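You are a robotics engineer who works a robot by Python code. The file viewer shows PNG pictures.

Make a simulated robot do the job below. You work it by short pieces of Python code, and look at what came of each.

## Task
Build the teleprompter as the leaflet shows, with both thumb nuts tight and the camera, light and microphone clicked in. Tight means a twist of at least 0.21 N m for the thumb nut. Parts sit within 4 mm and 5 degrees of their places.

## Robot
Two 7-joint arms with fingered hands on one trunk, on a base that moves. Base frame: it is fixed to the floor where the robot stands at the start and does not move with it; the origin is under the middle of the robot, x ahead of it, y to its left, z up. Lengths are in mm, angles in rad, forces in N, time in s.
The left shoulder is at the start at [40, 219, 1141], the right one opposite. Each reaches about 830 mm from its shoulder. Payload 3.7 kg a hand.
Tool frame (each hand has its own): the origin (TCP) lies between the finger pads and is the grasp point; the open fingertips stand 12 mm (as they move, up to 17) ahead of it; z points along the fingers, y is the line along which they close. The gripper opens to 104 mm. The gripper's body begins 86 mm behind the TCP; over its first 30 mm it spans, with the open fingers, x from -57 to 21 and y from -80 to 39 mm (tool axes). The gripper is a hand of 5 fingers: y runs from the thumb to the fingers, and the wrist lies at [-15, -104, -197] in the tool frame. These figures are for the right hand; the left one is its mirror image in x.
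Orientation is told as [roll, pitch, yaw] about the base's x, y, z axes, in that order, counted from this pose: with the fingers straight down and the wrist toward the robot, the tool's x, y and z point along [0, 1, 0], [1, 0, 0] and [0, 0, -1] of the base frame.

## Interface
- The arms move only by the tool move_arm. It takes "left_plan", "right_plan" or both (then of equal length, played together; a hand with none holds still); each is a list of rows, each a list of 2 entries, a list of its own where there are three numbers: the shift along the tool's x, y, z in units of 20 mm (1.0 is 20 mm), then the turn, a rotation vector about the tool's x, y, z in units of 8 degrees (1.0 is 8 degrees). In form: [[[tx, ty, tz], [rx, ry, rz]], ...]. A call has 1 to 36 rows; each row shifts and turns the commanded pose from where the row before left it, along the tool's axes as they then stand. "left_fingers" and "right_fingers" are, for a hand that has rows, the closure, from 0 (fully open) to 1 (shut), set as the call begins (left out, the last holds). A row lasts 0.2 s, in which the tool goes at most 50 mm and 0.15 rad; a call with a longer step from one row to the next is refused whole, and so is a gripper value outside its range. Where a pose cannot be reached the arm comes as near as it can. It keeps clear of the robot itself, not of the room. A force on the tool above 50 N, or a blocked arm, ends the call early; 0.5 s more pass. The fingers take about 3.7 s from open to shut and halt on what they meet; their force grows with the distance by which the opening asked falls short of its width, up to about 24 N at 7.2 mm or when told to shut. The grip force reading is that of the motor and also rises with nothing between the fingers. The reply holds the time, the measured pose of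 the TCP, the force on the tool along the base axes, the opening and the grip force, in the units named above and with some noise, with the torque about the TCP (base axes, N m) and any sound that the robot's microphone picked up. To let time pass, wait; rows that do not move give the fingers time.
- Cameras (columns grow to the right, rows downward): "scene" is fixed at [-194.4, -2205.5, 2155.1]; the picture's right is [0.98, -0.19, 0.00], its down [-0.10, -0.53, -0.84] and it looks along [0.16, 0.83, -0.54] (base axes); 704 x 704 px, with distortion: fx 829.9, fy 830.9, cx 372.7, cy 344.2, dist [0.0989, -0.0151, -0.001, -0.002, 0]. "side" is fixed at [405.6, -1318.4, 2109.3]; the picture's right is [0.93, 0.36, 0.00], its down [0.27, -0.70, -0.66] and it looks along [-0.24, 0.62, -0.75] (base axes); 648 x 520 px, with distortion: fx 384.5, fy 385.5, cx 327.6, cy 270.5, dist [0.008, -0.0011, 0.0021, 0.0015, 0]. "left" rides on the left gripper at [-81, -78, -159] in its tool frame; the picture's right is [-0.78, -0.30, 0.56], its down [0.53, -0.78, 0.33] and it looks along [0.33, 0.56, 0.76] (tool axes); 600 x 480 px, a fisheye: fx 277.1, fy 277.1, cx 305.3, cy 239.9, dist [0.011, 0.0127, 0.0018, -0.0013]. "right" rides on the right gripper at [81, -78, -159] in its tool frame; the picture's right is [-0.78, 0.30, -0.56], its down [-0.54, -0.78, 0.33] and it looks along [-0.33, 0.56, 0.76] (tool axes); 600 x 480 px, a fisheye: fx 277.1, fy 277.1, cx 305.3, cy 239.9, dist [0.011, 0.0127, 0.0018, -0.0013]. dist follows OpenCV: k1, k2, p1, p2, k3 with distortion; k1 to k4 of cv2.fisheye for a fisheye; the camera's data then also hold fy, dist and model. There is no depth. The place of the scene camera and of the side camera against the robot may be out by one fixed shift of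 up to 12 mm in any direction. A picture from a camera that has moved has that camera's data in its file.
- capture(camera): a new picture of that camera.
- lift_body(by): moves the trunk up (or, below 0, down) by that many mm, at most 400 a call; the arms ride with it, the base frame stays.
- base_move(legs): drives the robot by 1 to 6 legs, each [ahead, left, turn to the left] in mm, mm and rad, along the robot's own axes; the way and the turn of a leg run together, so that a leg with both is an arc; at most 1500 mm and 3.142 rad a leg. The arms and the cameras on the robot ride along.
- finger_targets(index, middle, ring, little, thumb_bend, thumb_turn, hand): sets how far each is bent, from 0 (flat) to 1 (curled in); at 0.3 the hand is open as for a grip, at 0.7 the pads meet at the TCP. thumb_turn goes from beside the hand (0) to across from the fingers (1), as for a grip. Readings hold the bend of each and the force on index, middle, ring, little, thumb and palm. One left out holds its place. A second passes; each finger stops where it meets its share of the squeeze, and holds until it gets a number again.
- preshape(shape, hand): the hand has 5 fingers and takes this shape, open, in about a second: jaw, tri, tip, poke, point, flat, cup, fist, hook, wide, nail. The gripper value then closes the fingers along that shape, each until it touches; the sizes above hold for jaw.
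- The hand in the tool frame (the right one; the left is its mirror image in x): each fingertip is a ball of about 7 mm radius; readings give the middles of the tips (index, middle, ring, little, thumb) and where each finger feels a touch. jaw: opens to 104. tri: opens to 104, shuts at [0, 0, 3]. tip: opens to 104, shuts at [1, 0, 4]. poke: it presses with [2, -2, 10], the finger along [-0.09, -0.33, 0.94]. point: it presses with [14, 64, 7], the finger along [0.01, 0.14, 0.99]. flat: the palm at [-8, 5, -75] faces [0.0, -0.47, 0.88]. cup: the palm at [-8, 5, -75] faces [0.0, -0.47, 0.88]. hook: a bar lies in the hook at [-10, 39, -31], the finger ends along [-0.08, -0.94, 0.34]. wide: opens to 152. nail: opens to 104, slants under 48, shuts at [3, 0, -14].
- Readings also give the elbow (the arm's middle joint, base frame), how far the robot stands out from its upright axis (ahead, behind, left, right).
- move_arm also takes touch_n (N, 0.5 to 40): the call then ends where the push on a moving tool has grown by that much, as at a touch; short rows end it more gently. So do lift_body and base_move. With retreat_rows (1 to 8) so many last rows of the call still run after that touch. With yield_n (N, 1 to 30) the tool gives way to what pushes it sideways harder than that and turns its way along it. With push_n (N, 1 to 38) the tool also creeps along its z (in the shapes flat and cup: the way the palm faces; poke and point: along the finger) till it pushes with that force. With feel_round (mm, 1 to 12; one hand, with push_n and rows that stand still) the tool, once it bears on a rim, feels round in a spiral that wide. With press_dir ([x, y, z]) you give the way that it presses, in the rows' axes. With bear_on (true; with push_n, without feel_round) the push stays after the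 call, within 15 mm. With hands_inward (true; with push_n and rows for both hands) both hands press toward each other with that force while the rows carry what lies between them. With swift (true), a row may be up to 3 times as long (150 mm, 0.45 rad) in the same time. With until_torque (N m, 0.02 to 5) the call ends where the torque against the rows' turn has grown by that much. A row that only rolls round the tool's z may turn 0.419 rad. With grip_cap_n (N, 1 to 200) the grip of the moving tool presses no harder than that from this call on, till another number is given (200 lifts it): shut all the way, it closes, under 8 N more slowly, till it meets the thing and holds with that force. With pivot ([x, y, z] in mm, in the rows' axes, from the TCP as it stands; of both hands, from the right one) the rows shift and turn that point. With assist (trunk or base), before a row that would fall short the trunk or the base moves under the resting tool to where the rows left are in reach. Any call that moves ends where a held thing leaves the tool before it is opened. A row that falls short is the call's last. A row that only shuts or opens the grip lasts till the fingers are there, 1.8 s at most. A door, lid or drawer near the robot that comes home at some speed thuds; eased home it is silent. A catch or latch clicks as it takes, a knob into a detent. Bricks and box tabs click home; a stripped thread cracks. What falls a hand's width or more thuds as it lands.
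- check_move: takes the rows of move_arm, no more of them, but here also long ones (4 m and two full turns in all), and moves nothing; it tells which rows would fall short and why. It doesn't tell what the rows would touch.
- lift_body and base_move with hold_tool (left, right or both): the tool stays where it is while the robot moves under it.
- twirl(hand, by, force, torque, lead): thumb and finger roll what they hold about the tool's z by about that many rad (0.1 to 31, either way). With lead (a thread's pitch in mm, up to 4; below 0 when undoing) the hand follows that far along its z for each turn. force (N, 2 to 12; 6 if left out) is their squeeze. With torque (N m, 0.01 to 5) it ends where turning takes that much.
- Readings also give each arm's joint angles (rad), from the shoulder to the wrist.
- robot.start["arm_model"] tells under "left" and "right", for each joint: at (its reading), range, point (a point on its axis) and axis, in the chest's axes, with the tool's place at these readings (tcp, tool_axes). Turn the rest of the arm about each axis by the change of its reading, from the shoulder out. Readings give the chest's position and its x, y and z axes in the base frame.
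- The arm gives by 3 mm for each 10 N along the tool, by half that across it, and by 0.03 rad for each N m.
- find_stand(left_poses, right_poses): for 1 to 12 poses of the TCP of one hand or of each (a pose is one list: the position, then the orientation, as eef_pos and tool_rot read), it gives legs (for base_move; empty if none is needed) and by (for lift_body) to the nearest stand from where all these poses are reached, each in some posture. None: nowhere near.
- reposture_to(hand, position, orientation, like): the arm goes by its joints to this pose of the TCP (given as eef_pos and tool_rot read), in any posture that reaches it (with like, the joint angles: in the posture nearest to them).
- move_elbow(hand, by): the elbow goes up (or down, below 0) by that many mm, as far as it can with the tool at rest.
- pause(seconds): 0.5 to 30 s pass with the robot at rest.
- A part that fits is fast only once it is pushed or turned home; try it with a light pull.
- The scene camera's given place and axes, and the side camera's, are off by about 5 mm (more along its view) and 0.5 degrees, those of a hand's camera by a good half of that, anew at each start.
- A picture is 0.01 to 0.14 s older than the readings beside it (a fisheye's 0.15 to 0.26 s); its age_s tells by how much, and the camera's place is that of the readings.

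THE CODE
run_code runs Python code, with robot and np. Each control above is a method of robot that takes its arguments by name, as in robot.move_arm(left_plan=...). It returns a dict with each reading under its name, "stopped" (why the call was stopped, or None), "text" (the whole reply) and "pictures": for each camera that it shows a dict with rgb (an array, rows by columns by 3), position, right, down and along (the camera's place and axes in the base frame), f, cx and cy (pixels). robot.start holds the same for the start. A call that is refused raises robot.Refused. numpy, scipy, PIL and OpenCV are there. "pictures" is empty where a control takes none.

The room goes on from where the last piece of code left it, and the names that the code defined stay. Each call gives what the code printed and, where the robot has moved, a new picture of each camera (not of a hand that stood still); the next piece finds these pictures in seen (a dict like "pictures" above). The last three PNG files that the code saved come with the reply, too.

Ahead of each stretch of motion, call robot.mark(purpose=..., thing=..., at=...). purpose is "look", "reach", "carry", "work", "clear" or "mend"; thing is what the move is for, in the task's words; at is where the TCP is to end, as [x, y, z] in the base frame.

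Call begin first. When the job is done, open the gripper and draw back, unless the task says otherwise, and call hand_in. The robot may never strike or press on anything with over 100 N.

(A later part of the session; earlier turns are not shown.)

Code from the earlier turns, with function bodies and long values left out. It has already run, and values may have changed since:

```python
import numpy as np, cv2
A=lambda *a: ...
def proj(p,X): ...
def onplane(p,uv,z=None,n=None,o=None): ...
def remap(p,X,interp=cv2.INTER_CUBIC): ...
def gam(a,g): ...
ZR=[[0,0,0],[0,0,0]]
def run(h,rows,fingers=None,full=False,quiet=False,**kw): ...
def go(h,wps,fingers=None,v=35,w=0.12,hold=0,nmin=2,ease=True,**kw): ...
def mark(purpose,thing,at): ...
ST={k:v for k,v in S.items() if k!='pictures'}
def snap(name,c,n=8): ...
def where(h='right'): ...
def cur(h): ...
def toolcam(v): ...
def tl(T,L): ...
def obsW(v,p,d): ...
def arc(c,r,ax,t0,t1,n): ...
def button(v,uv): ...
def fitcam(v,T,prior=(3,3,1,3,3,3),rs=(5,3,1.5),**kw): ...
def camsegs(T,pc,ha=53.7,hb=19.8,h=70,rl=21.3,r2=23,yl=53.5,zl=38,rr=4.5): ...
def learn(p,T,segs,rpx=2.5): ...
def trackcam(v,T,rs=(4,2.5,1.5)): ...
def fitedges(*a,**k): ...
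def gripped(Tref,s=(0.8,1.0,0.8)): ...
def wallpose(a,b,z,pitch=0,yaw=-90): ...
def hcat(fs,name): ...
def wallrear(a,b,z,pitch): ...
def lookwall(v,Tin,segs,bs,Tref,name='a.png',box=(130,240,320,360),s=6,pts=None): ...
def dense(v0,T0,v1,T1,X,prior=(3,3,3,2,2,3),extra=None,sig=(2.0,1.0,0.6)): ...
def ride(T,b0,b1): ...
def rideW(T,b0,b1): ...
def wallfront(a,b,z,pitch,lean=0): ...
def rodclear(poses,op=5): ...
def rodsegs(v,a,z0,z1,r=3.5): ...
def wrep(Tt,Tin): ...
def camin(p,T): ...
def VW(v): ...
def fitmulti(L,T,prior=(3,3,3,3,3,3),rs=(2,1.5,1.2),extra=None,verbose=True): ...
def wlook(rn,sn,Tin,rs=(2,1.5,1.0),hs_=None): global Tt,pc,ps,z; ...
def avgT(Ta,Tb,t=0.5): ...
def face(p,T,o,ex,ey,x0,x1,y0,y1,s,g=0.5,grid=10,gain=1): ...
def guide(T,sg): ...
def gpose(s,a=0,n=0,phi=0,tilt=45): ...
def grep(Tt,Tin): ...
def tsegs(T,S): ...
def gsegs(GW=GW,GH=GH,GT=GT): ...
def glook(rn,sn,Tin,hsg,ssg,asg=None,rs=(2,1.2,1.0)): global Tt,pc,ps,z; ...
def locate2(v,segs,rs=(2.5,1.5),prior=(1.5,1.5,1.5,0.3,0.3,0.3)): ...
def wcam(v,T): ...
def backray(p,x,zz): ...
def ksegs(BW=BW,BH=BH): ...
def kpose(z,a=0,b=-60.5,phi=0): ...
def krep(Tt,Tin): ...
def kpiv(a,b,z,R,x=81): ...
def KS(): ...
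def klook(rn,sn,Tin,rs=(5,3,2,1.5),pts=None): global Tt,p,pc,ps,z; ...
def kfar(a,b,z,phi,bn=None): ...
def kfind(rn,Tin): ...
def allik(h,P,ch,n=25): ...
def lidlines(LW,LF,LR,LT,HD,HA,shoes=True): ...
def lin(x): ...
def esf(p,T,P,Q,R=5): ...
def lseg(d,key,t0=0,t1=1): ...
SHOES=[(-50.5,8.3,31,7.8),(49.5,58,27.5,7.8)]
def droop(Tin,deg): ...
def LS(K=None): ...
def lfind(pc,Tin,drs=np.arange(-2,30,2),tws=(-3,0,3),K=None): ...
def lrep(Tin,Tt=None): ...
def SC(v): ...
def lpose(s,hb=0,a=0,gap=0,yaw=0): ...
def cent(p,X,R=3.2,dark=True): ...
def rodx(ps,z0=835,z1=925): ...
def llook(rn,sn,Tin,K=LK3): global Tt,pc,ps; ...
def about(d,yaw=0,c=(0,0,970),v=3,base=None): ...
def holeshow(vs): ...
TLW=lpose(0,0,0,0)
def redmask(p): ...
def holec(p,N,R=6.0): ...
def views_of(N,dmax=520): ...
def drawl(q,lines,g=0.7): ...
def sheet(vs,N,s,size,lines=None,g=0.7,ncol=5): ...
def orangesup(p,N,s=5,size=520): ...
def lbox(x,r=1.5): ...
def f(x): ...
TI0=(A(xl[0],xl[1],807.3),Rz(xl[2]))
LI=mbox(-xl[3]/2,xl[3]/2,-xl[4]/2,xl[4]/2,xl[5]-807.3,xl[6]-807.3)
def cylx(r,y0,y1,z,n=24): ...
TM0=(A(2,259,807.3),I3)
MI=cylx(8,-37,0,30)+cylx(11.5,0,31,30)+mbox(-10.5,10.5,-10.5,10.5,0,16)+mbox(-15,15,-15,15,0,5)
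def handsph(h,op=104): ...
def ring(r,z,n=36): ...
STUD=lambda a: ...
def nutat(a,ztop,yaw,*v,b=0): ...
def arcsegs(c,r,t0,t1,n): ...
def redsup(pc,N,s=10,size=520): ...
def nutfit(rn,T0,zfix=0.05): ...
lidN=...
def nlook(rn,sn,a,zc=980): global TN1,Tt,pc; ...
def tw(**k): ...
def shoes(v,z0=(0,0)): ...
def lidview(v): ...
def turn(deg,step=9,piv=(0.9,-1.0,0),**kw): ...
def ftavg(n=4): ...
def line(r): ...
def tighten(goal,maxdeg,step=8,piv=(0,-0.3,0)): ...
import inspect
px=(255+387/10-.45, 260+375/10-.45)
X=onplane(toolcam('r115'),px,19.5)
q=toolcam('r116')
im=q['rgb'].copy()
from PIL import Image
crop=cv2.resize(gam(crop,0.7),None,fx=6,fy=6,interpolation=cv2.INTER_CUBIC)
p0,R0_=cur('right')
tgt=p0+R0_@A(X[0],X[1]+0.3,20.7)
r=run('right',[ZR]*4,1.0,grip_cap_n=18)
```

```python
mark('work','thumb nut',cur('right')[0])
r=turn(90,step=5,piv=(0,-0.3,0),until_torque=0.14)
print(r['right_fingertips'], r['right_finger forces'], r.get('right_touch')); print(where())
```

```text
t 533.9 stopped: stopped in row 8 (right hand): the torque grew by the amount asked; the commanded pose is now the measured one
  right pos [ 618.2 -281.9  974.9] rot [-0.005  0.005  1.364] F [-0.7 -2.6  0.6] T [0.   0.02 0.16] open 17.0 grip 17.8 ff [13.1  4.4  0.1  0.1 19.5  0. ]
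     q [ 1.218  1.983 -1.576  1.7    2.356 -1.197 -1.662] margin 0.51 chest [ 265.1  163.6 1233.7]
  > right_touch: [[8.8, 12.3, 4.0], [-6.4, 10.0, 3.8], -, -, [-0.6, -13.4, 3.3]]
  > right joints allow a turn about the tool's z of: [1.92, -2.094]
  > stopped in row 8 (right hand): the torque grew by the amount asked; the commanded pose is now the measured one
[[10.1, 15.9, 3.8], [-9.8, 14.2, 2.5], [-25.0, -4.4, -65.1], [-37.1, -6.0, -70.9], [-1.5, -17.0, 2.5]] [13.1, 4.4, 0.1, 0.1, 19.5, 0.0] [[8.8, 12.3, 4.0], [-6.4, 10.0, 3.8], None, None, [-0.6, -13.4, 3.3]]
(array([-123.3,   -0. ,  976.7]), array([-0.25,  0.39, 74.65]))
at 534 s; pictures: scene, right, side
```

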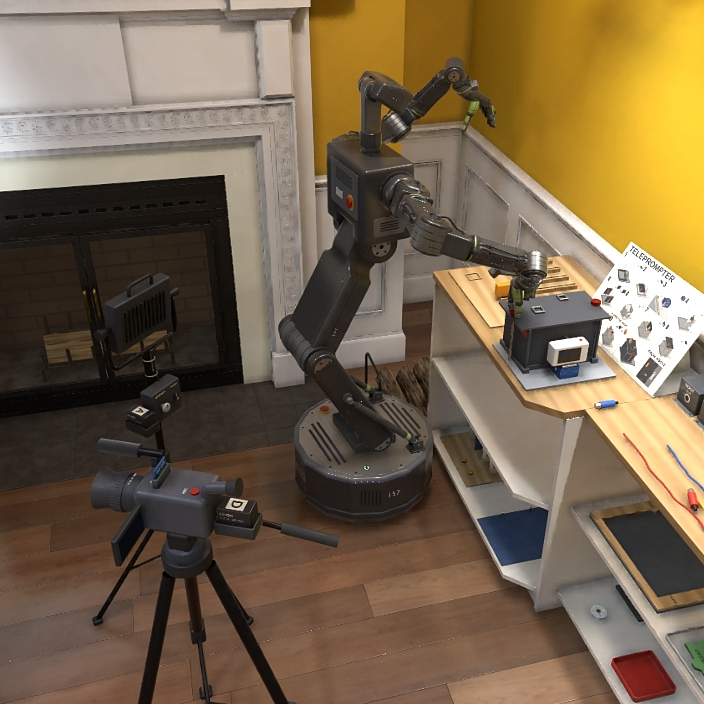

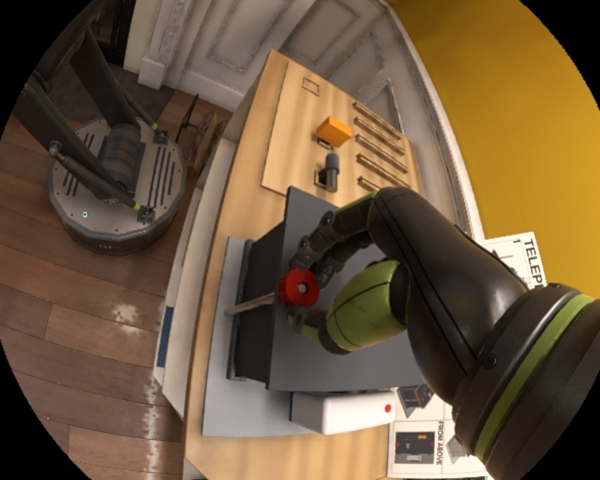

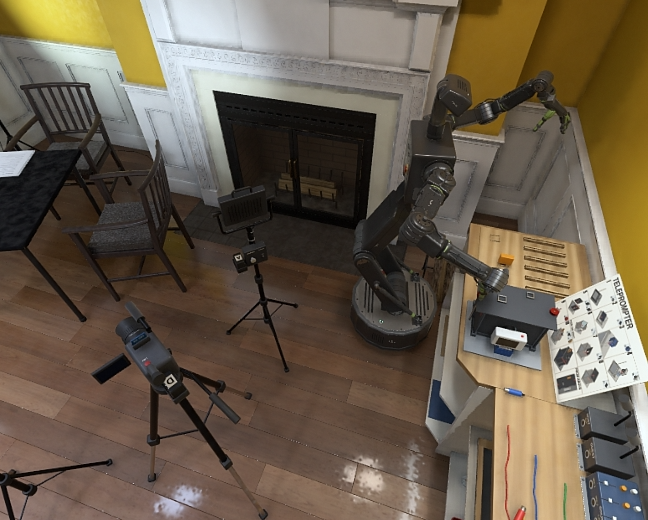

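```python
r=tighten(0.27,48)
print(r['right_fingertips'], r['right_finger forces'], r.get('right_touch')); print(where())
print(ftavg(2))
```

```text
yaw 66.66 T [-0.04, 0.04, 0.19] F [-2.4, -4.1, -0.7] ff [12.2, 3.6, 18.9] tips [[10.1, 15.9, 3.8], [-9.2, 12.8, 3.3], [-1.5, -17.0, 2.5]]  []
yaw 58.66 T [0.02, 0.02, 0.2] F [0.2, -4.3, 1.2] ff [13.0, 5.3, 20.4] tips [[10.1, 15.9, 3.8], [-7.7, 11.7, 2.5], [-1.6, -18.4, 3.3]]  []
yaw 51.26 T [-0.03, 0.04, 0.25] F [0.4, -5.3, 1.0] ff [15.5, 5.2, 22.7] tips [[7.9, 15.6, 3.8], [-7.7, 11.7, 2.5], [-1.6, -18.4, 3.3]]  []
yaw 43.09 T [-0.03, 0.04, 0.3] F [-0.4, -5.2, 1.0] ff [14.8, 3.0, 23.0] tips [[7.9, 15.6, 3.8], [-9.2, 13.1, 2.7], [-1.6, -18.4, 3.3]]  []
[[7.9, 15.6, 3.8], [-9.2, 13.1, 2.7], [-25.0, -4.4, -65.1], [-37.1, -6.0, -70.9], [-1.6, -18.4, 3.3]] [14.8, 3.0, 0.0, 0.0, 23.0, 0.1] [[6.0, 13.2, 4.7], [-4.7, 9.9, 2.5], None, None, [0.4, -13.7, 2.6]]
(array([-123.,   -0.,  977.]), array([-0.37,  0.08, 43.09]))
(array([-0.74, -5.05,  1.34]), array([0.   , 0.03 , 0.305]), [0.31, 0.3])
at 538 s; pictures: scene, right, side
```

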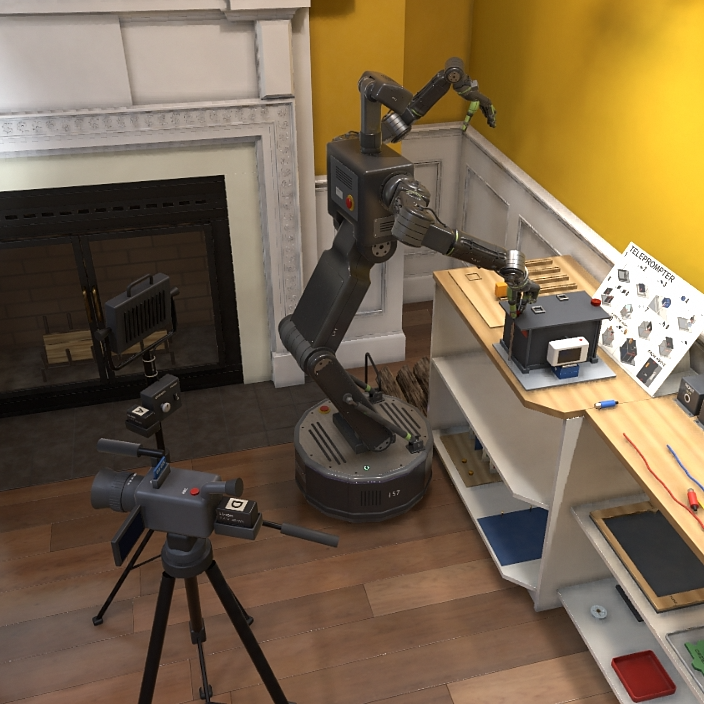

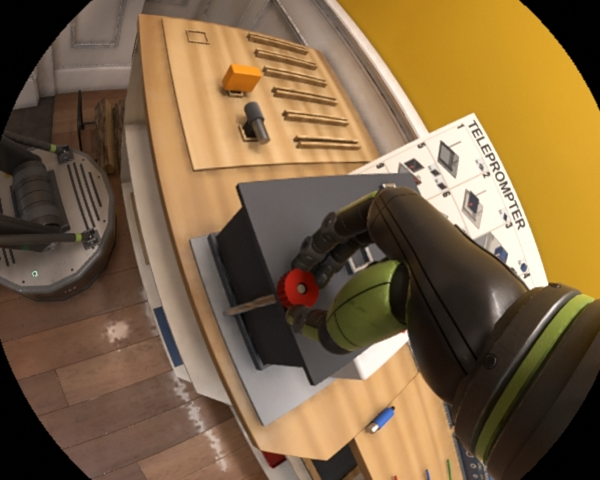

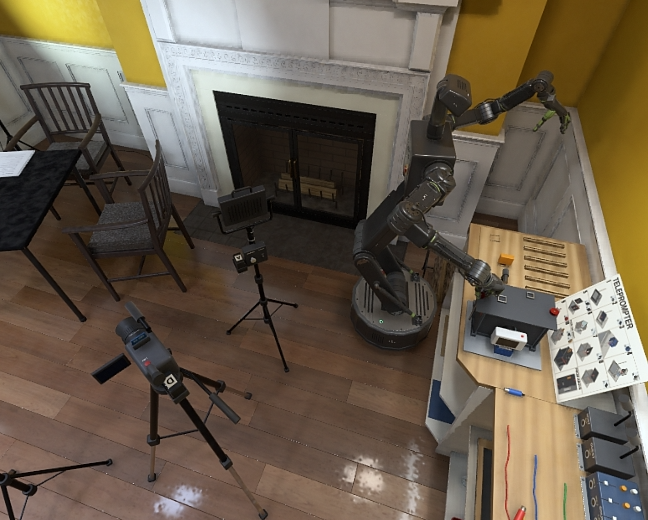

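```python
snap('r117','right'); snap('s61','scene'); snap('d19','side')
print(shoes('s61'))
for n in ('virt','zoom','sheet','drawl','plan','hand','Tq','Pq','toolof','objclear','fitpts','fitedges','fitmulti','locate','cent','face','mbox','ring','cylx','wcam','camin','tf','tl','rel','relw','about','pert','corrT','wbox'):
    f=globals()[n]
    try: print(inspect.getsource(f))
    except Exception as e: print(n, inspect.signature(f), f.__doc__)
```

```text
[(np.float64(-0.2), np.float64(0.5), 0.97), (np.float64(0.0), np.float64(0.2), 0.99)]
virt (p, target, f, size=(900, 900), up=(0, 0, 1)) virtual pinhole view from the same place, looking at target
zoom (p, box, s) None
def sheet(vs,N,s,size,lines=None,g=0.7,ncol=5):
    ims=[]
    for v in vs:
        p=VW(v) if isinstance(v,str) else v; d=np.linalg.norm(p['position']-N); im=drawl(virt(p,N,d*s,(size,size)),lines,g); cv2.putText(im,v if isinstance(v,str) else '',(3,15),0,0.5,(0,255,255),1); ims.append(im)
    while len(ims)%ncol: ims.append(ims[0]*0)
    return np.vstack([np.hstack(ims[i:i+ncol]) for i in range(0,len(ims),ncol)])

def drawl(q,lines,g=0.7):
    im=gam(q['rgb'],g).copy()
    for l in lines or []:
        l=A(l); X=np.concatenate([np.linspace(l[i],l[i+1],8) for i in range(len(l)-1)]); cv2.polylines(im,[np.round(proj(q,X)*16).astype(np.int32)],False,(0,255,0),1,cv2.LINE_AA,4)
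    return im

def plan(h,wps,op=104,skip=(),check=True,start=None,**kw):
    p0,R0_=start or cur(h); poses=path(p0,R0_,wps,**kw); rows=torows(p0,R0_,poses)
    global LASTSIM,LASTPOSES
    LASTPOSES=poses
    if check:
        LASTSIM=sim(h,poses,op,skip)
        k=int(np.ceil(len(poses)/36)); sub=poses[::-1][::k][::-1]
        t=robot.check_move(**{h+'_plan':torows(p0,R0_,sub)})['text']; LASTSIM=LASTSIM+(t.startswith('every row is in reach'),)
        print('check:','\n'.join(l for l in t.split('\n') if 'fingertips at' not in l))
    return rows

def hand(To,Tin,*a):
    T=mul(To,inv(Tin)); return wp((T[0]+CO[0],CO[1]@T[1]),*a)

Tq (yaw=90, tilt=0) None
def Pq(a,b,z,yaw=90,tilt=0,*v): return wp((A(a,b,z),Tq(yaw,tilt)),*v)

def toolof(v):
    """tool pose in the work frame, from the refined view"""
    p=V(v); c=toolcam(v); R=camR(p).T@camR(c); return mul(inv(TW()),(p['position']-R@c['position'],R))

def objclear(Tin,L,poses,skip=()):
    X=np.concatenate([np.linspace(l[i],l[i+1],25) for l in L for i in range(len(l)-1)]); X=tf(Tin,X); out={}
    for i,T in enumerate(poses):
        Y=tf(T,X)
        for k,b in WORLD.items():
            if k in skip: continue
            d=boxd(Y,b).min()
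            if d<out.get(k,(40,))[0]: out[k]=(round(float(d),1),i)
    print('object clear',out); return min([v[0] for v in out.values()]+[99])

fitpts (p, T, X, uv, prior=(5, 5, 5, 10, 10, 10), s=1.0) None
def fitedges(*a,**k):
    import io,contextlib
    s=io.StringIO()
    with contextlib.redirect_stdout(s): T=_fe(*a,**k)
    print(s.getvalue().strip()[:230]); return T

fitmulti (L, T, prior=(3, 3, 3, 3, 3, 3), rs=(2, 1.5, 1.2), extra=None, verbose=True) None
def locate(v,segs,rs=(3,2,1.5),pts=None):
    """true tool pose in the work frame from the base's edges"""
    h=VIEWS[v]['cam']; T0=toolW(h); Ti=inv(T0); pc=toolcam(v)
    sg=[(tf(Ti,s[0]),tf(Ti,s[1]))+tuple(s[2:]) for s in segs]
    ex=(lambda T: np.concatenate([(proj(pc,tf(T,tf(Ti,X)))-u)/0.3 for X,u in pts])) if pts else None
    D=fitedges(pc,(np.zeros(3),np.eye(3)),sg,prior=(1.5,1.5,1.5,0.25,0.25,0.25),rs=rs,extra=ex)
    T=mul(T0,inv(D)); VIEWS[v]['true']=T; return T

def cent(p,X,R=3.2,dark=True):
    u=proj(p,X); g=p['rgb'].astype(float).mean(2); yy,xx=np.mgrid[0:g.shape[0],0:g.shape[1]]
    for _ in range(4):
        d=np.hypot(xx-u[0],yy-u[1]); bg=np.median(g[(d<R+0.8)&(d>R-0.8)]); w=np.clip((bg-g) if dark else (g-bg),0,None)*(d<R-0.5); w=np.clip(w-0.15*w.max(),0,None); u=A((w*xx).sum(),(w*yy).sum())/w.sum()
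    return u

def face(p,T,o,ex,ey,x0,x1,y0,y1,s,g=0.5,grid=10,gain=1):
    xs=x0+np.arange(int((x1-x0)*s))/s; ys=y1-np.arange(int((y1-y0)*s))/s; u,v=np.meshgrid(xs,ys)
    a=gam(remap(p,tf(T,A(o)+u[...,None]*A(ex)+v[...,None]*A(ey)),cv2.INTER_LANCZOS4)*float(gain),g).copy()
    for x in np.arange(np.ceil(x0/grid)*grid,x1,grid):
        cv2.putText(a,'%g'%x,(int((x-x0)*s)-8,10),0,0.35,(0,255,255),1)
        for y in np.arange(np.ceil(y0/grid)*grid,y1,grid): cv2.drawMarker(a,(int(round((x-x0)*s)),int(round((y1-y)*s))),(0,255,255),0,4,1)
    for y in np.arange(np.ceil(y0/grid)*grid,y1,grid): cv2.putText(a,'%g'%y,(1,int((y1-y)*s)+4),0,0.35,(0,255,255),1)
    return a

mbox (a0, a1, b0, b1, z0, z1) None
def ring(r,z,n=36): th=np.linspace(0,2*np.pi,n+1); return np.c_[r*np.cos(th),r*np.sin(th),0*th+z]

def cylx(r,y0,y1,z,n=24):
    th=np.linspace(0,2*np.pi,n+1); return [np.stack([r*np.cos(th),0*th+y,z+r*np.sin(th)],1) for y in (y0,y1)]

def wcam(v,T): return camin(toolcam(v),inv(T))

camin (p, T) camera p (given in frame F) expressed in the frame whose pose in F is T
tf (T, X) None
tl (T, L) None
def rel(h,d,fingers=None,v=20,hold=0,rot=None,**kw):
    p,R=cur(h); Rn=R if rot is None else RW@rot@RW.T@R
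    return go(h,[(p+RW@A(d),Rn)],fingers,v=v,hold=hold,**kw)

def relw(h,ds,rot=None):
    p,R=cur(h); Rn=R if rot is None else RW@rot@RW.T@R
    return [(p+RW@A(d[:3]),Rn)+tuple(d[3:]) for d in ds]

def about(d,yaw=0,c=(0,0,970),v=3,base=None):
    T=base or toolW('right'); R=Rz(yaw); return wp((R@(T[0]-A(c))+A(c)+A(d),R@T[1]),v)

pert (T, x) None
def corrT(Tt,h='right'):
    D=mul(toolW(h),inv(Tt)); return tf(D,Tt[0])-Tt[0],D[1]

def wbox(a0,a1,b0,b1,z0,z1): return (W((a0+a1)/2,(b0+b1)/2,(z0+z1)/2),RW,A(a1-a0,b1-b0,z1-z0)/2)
at 538 s; pictures: none, as the robot has not moved
```

```python
ims=[]
for v in ['r109','r110','r111','r112','r113','r106']:
    im=VW(v)['rgb'].copy(); cv2.putText(im,v,(5,20),0,0.6,(0,255,255),1); ims.append(gam(im,0.8))
Image.fromarray(np.vstack([np.hstack(ims[:2]),np.hstack(ims[2:4]),np.hstack(ims[4:])])).save('a.png')
Image.fromarray(sheet(['r97','r98','r99','r94','r95','r13','r14','r66','r82','r83','r107','r108'],A(2,257,830),3.2,360,ncol=4)).save('b.png')
Image.fromarray(sheet(['r97','r98','r99','r94','r95','r13','r14','r66','r82','r83','r107','r108'],A(2,357,835),3.6,360,ncol=4)).save('c.png')
```

```text
at 538 s; pictures: a.png, b.png, c.png
```

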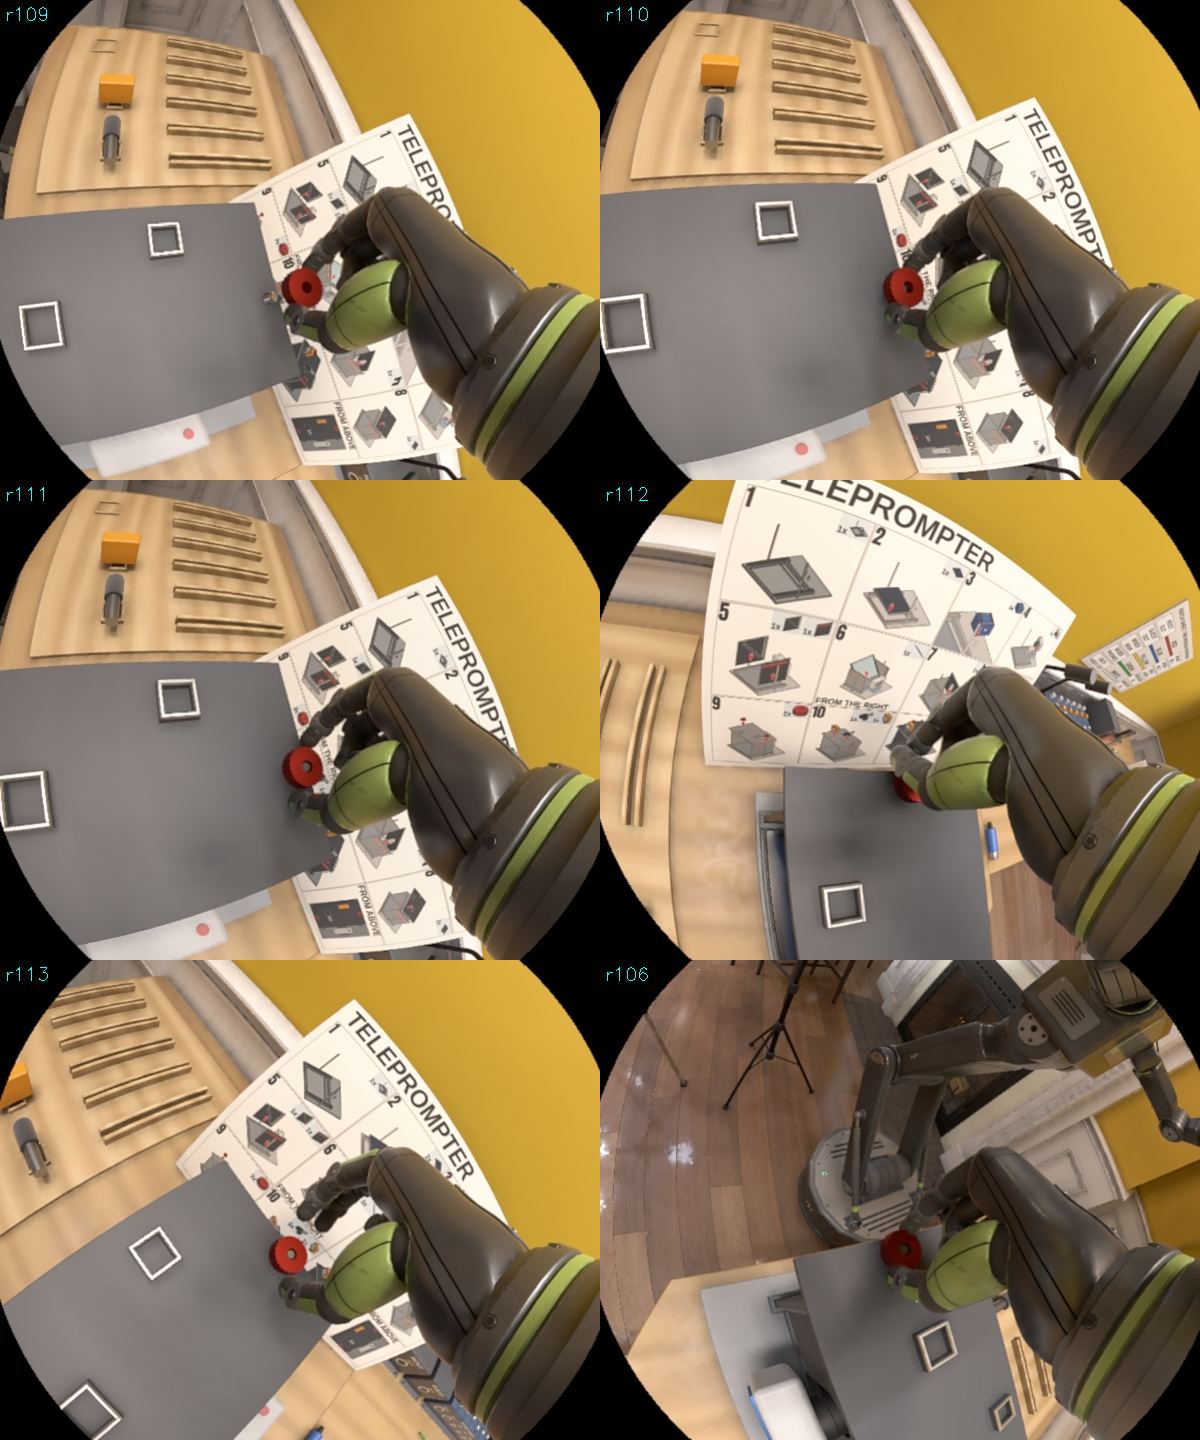

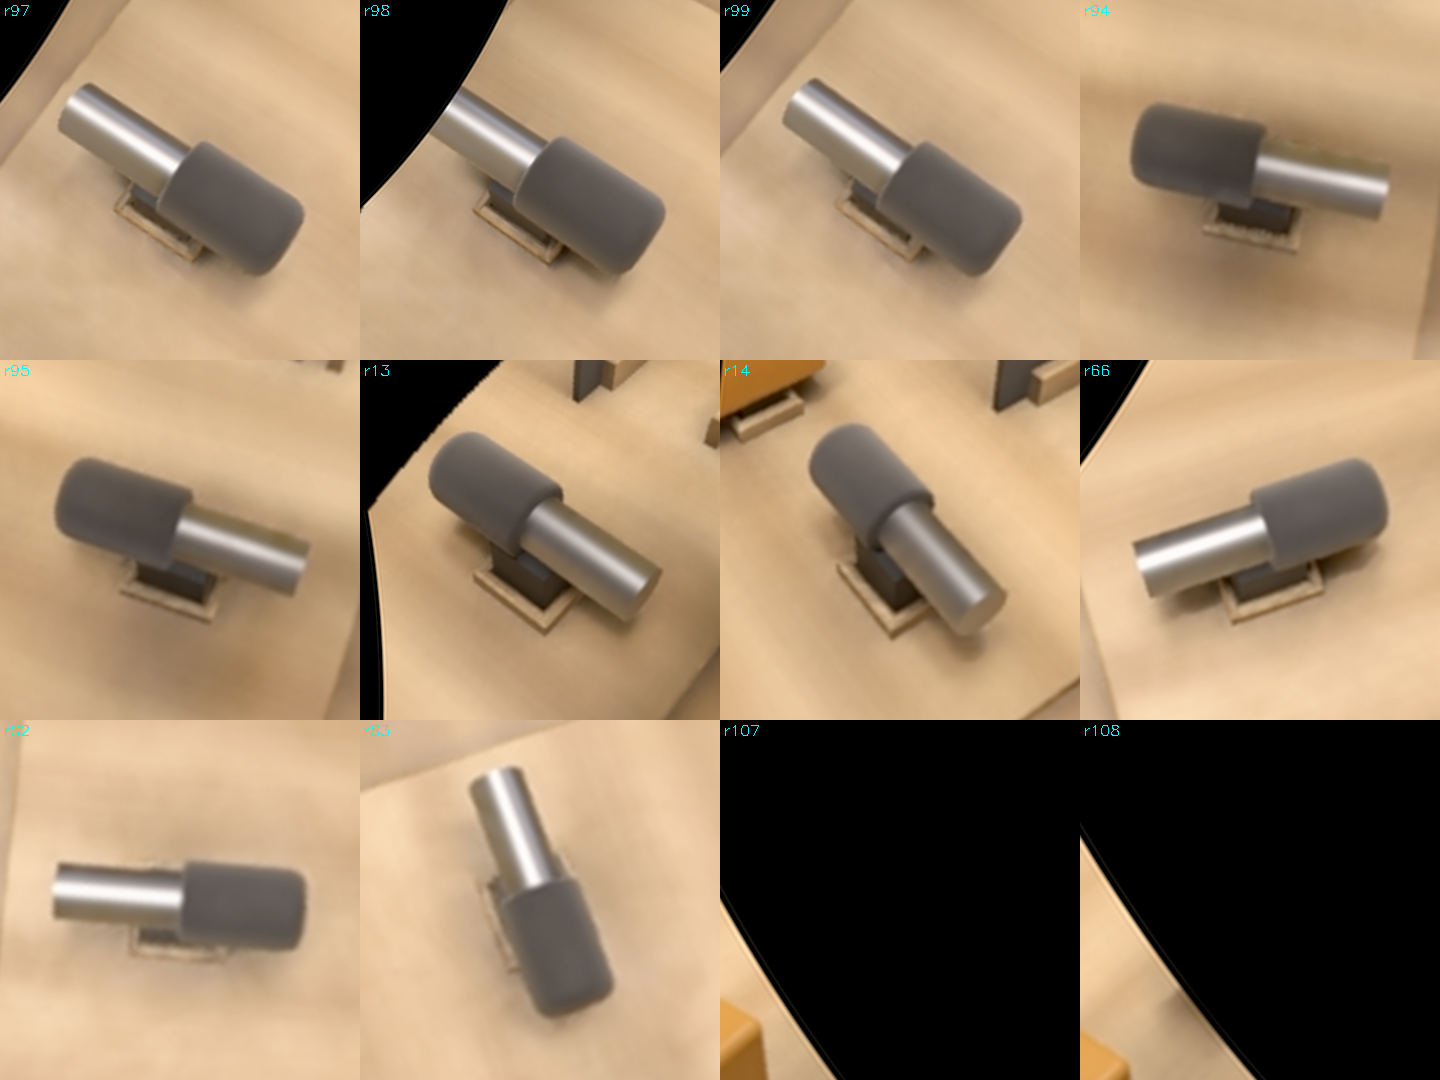

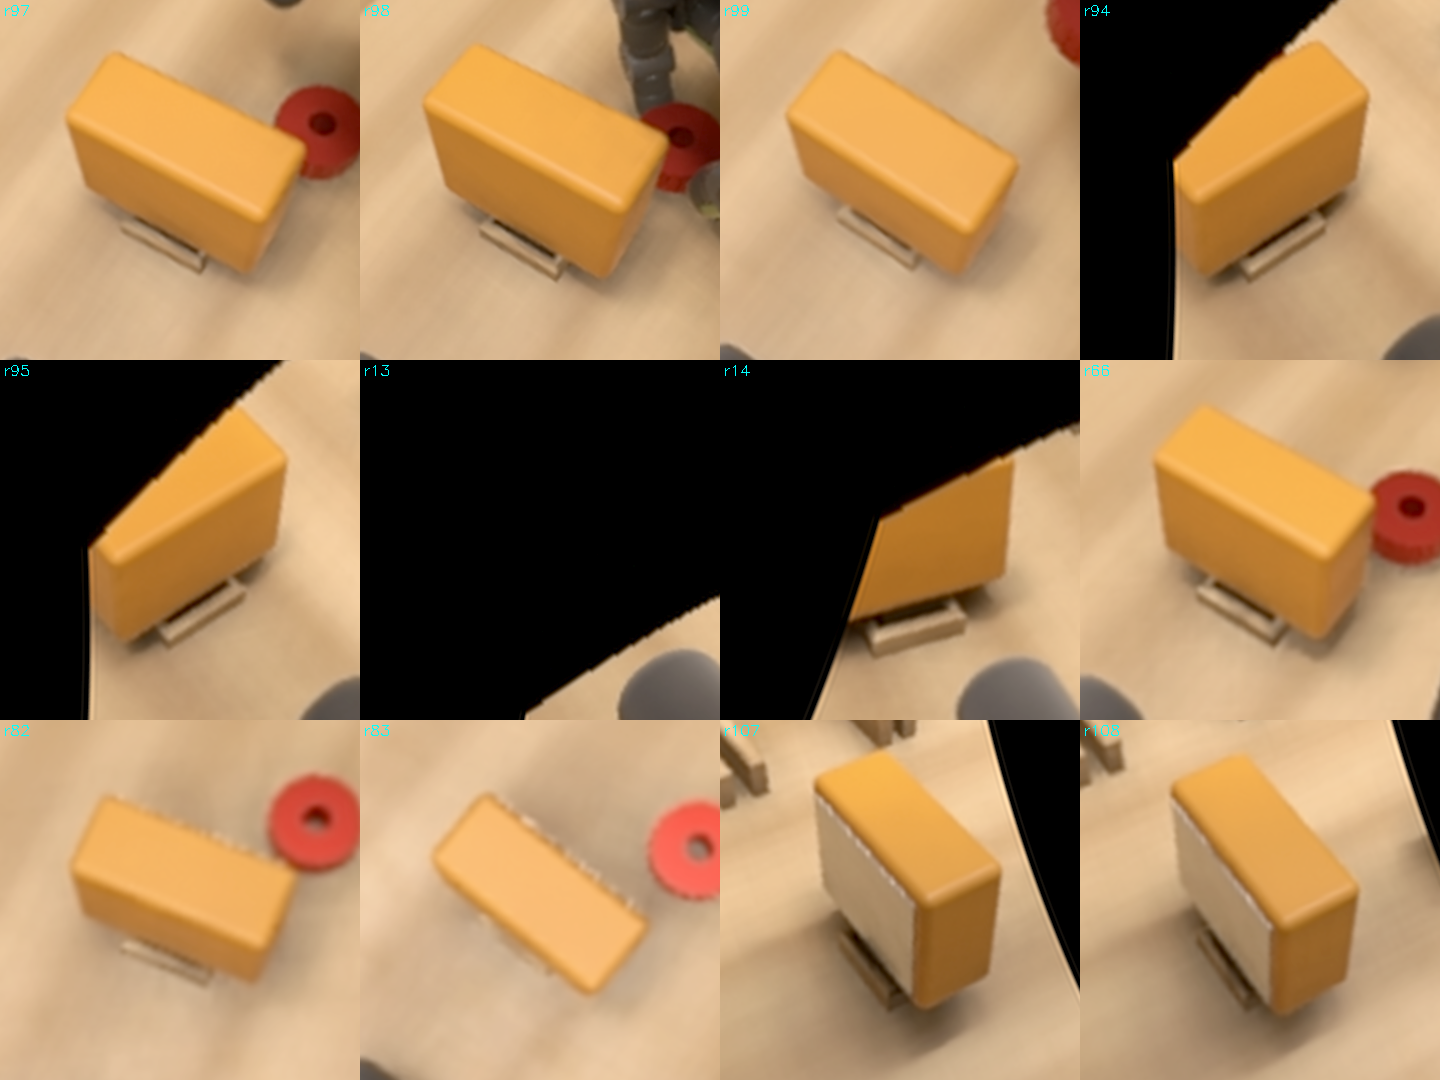

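```python
def rayl(p,px):
    # intersect with leaflet plane
    X0=onplane(p,px,0); o=p['position']; d=X0-o; n=A(259,0,-151.); n/=np.linalg.norm(n); t=((A(167,0,805)-o)@n)/(d@n); return o+t*d
ey=A(151,0,259.); ey/=np.linalg.norm(ey); ex=A(0,-1,0)
def lf(v,px,s=5,h=55):
    p=VW(v); c=rayl(p,px); print(v,c.round())
    xs=np.arange(-h*s,h*s)/s; u,w=np.meshgrid(xs,-xs)
    return gam(remap(p,c+u[...,None]*ex+w[...,None]*ey,cv2.INTER_LANCZOS4),0.8)
ims=[lf('r112',(840-600,738-480)),lf('r111',(340,915-480)),lf('r110',(940-600,435)),lf('r109',(322,432)),lf('s61',(650,372)),lf('s61',(628,352))]
Image.fromarray(np.vstack([np.hstack(ims[:3]),np.hstack(ims[3:])])).save('a.png')
```

```text
r112 [196.  14. 855.]
r111 [ 200. -184.  861.]
r110 [ 200. -186.  862.]
r109 [ 202. -191.  865.]
s61 [ 197. -219.  856.]
s61 [ 194. -106.  852.]
at 538 s; pictures: a.png
```

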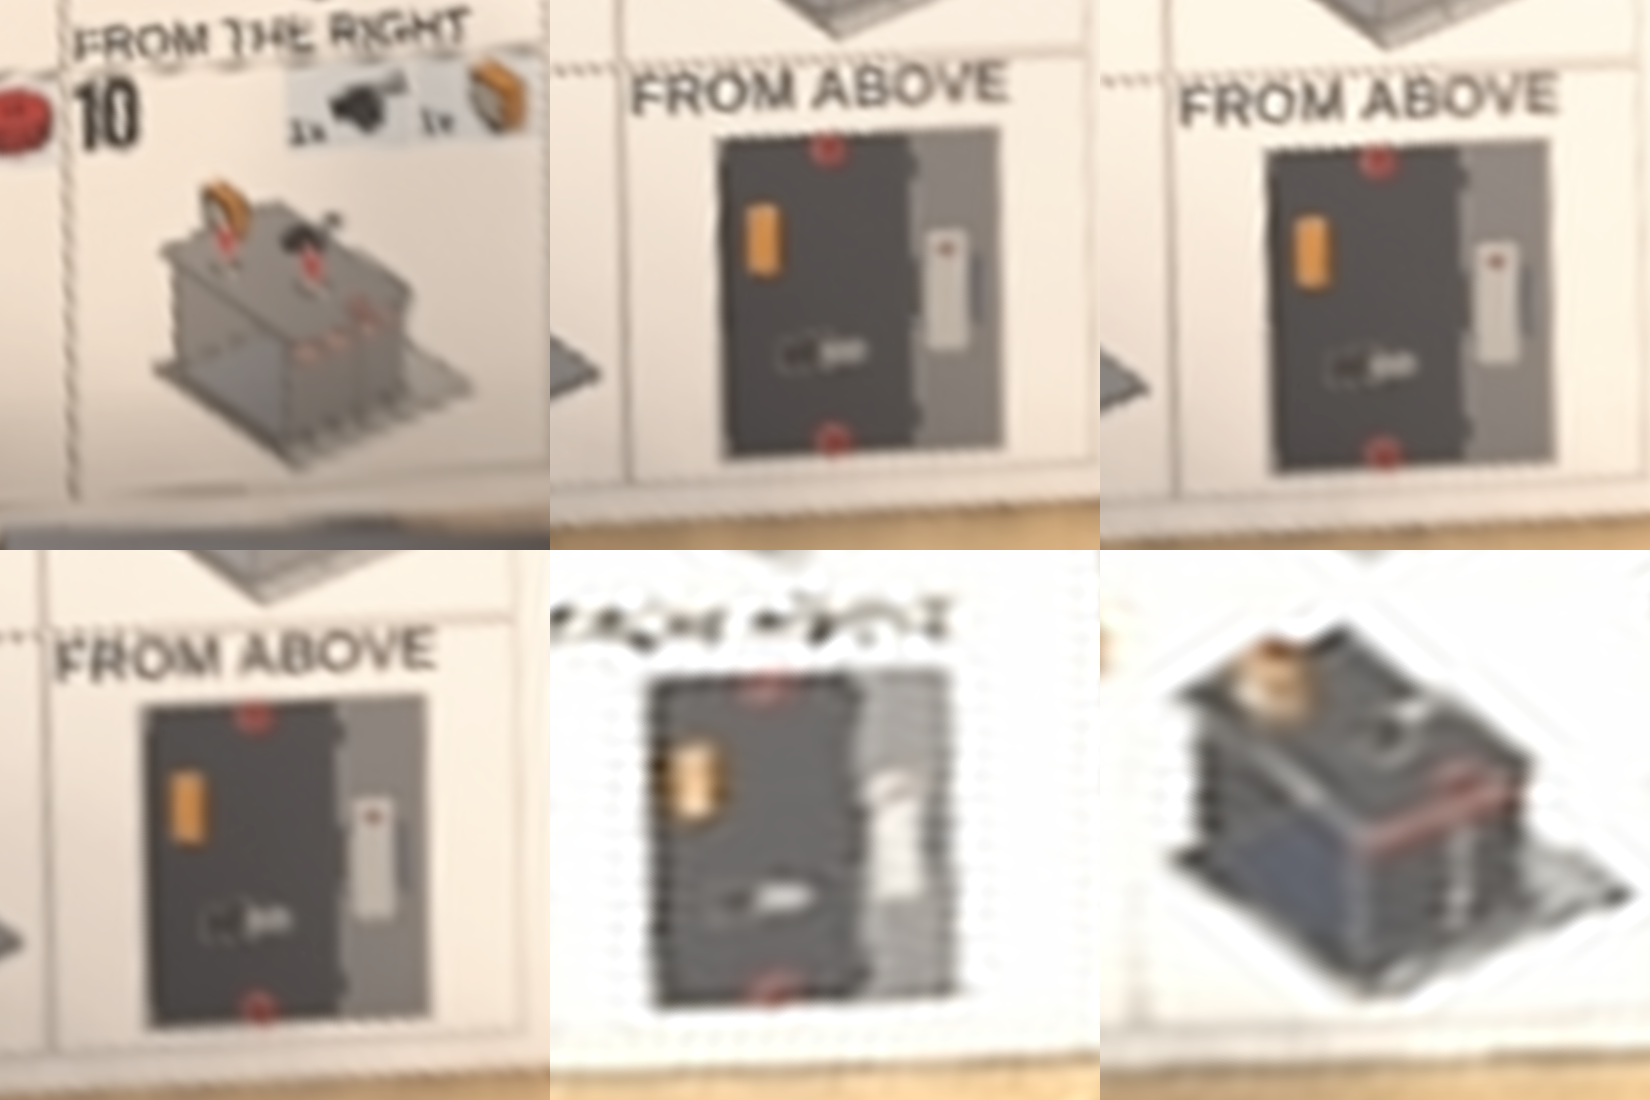

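```python
print(TM0, [np.round(A(l).min(0),1).tolist()+np.round(A(l).max(0),1).tolist() for l in MI])
print(TI0, [np.round(A(l).min(0),1).tolist()+np.round(A(l).max(0),1).tolist() for l in LI])
print(SHOES, TLW); print(lidN)
Image.fromarray(sheet(['r13','r14','r94','r95','r66','r97','r113','r117'],A(2,257,822),6,420,lines=tl(TM0,MI),ncol=4,g=0.5)).save('a.png')
Image.fromarray(sheet(['r13','r14','r94','r95','r66','r97','r113','r117'],A(2,257,822),6,420,ncol=4,g=0.5)).save('b.png')
Image.fromarray(np.vstack([sheet(['r106','r109','r110','r105'],A(-50.5,9,965),8,420,ncol=4,g=0.7),sheet(['r110','r111','r112','r113'],A(49.5,58.7,965),8,420,ncol=4,g=0.7)])).save('c.png')
```

```text
(array([  2. , 259. , 807.3]), array([[1., 0., 0.],
       [0., 1., 0.],
       [0., 0., 1.]])) [[-8.0, -37.0, 22.0, 8.0, -37.0, 38.0], [-8.0, 0.0, 22.0, 8.0, 0.0, 38.0], [-11.5, 0.0, 18.5, 11.5, 0.0, 41.5], [-11.5, 31.0, 18.5, 11.5, 31.0, 41.5], [-10.5, -10.5, 0.0, 10.5, 10.5, 0.0], [-10.5, -10.5, 16.0, 10.5, 10.5, 16.0], [-10.5, -10.5, 0.0, -10.5, -10.5, 16.0], [-10.5, 10.5, 0.0, -10.5, 10.5, 16.0], [10.5, -10.5, 0.0, 10.5, -10.5, 16.0], [10.5, 10.5, 0.0, 10.5, 10.5, 16.0], [-15.0, -15.0, 0.0, 15.0, 15.0, 0.0], [-15.0, -15.0, 5.0, 15.0, 15.0, 5.0], [-15.0, -15.0, 0.0, -15.0, -15.0, 5.0], [-15.0, 15.0, 0.0, -15.0, 15.0, 5.0], [15.0, -15.0, 0.0, 15.0, -15.0, 5.0], [15.0, 15.0, 0.0, 15.0, 15.0, 5.0]]
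(array([  1.577, 357.138, 807.3  ]), array([[ 1.   , -0.006,  0.   ],
       [ 0.006,  1.   ,  0.   ],
       [ 0.   ,  0.   ,  1.   ]])) [[-27.8, -11.6, 14.2, 27.8, 11.6, 14.2], [-27.8, -11.6, 59.1, 27.8, 11.6, 59.1], [-27.8, -11.6, 14.2, -27.8, -11.6, 59.1], [-27.8, 11.6, 14.2, -27.8, 11.6, 59.1], [27.8, -11.6, 14.2, 27.8, -11.6, 59.1], [27.8, 11.6, 14.2, 27.8, 11.6, 59.1]]
[(-50.5, 8.3, 31, 7.8), (49.5, 58, 27.5, 7.8)] (array([  0.   ,   0.7  , 959.995]), array([[ 1.,  0.,  0.],
       [ 0.,  0.,  1.],
       [ 0., -1.,  0.]]))
[((-138, -68, 954.2), (-138, -25, 954.2)), ((-138, 15, 954.2), (-138, 80, 954.2)), ((-134, -72.1, 960.2), (130, -72.1, 960.2)), ((138, -68, 960.2), (138, 20, 960.2))]
(p, T, segs, prior=(3, 3, 3, 3, 3, 3), rs=(4, 2.5, 1.5), Tp=None, extra=None, verbose=True) None
at 538 s; pictures: a.png, b.png, c.png
```

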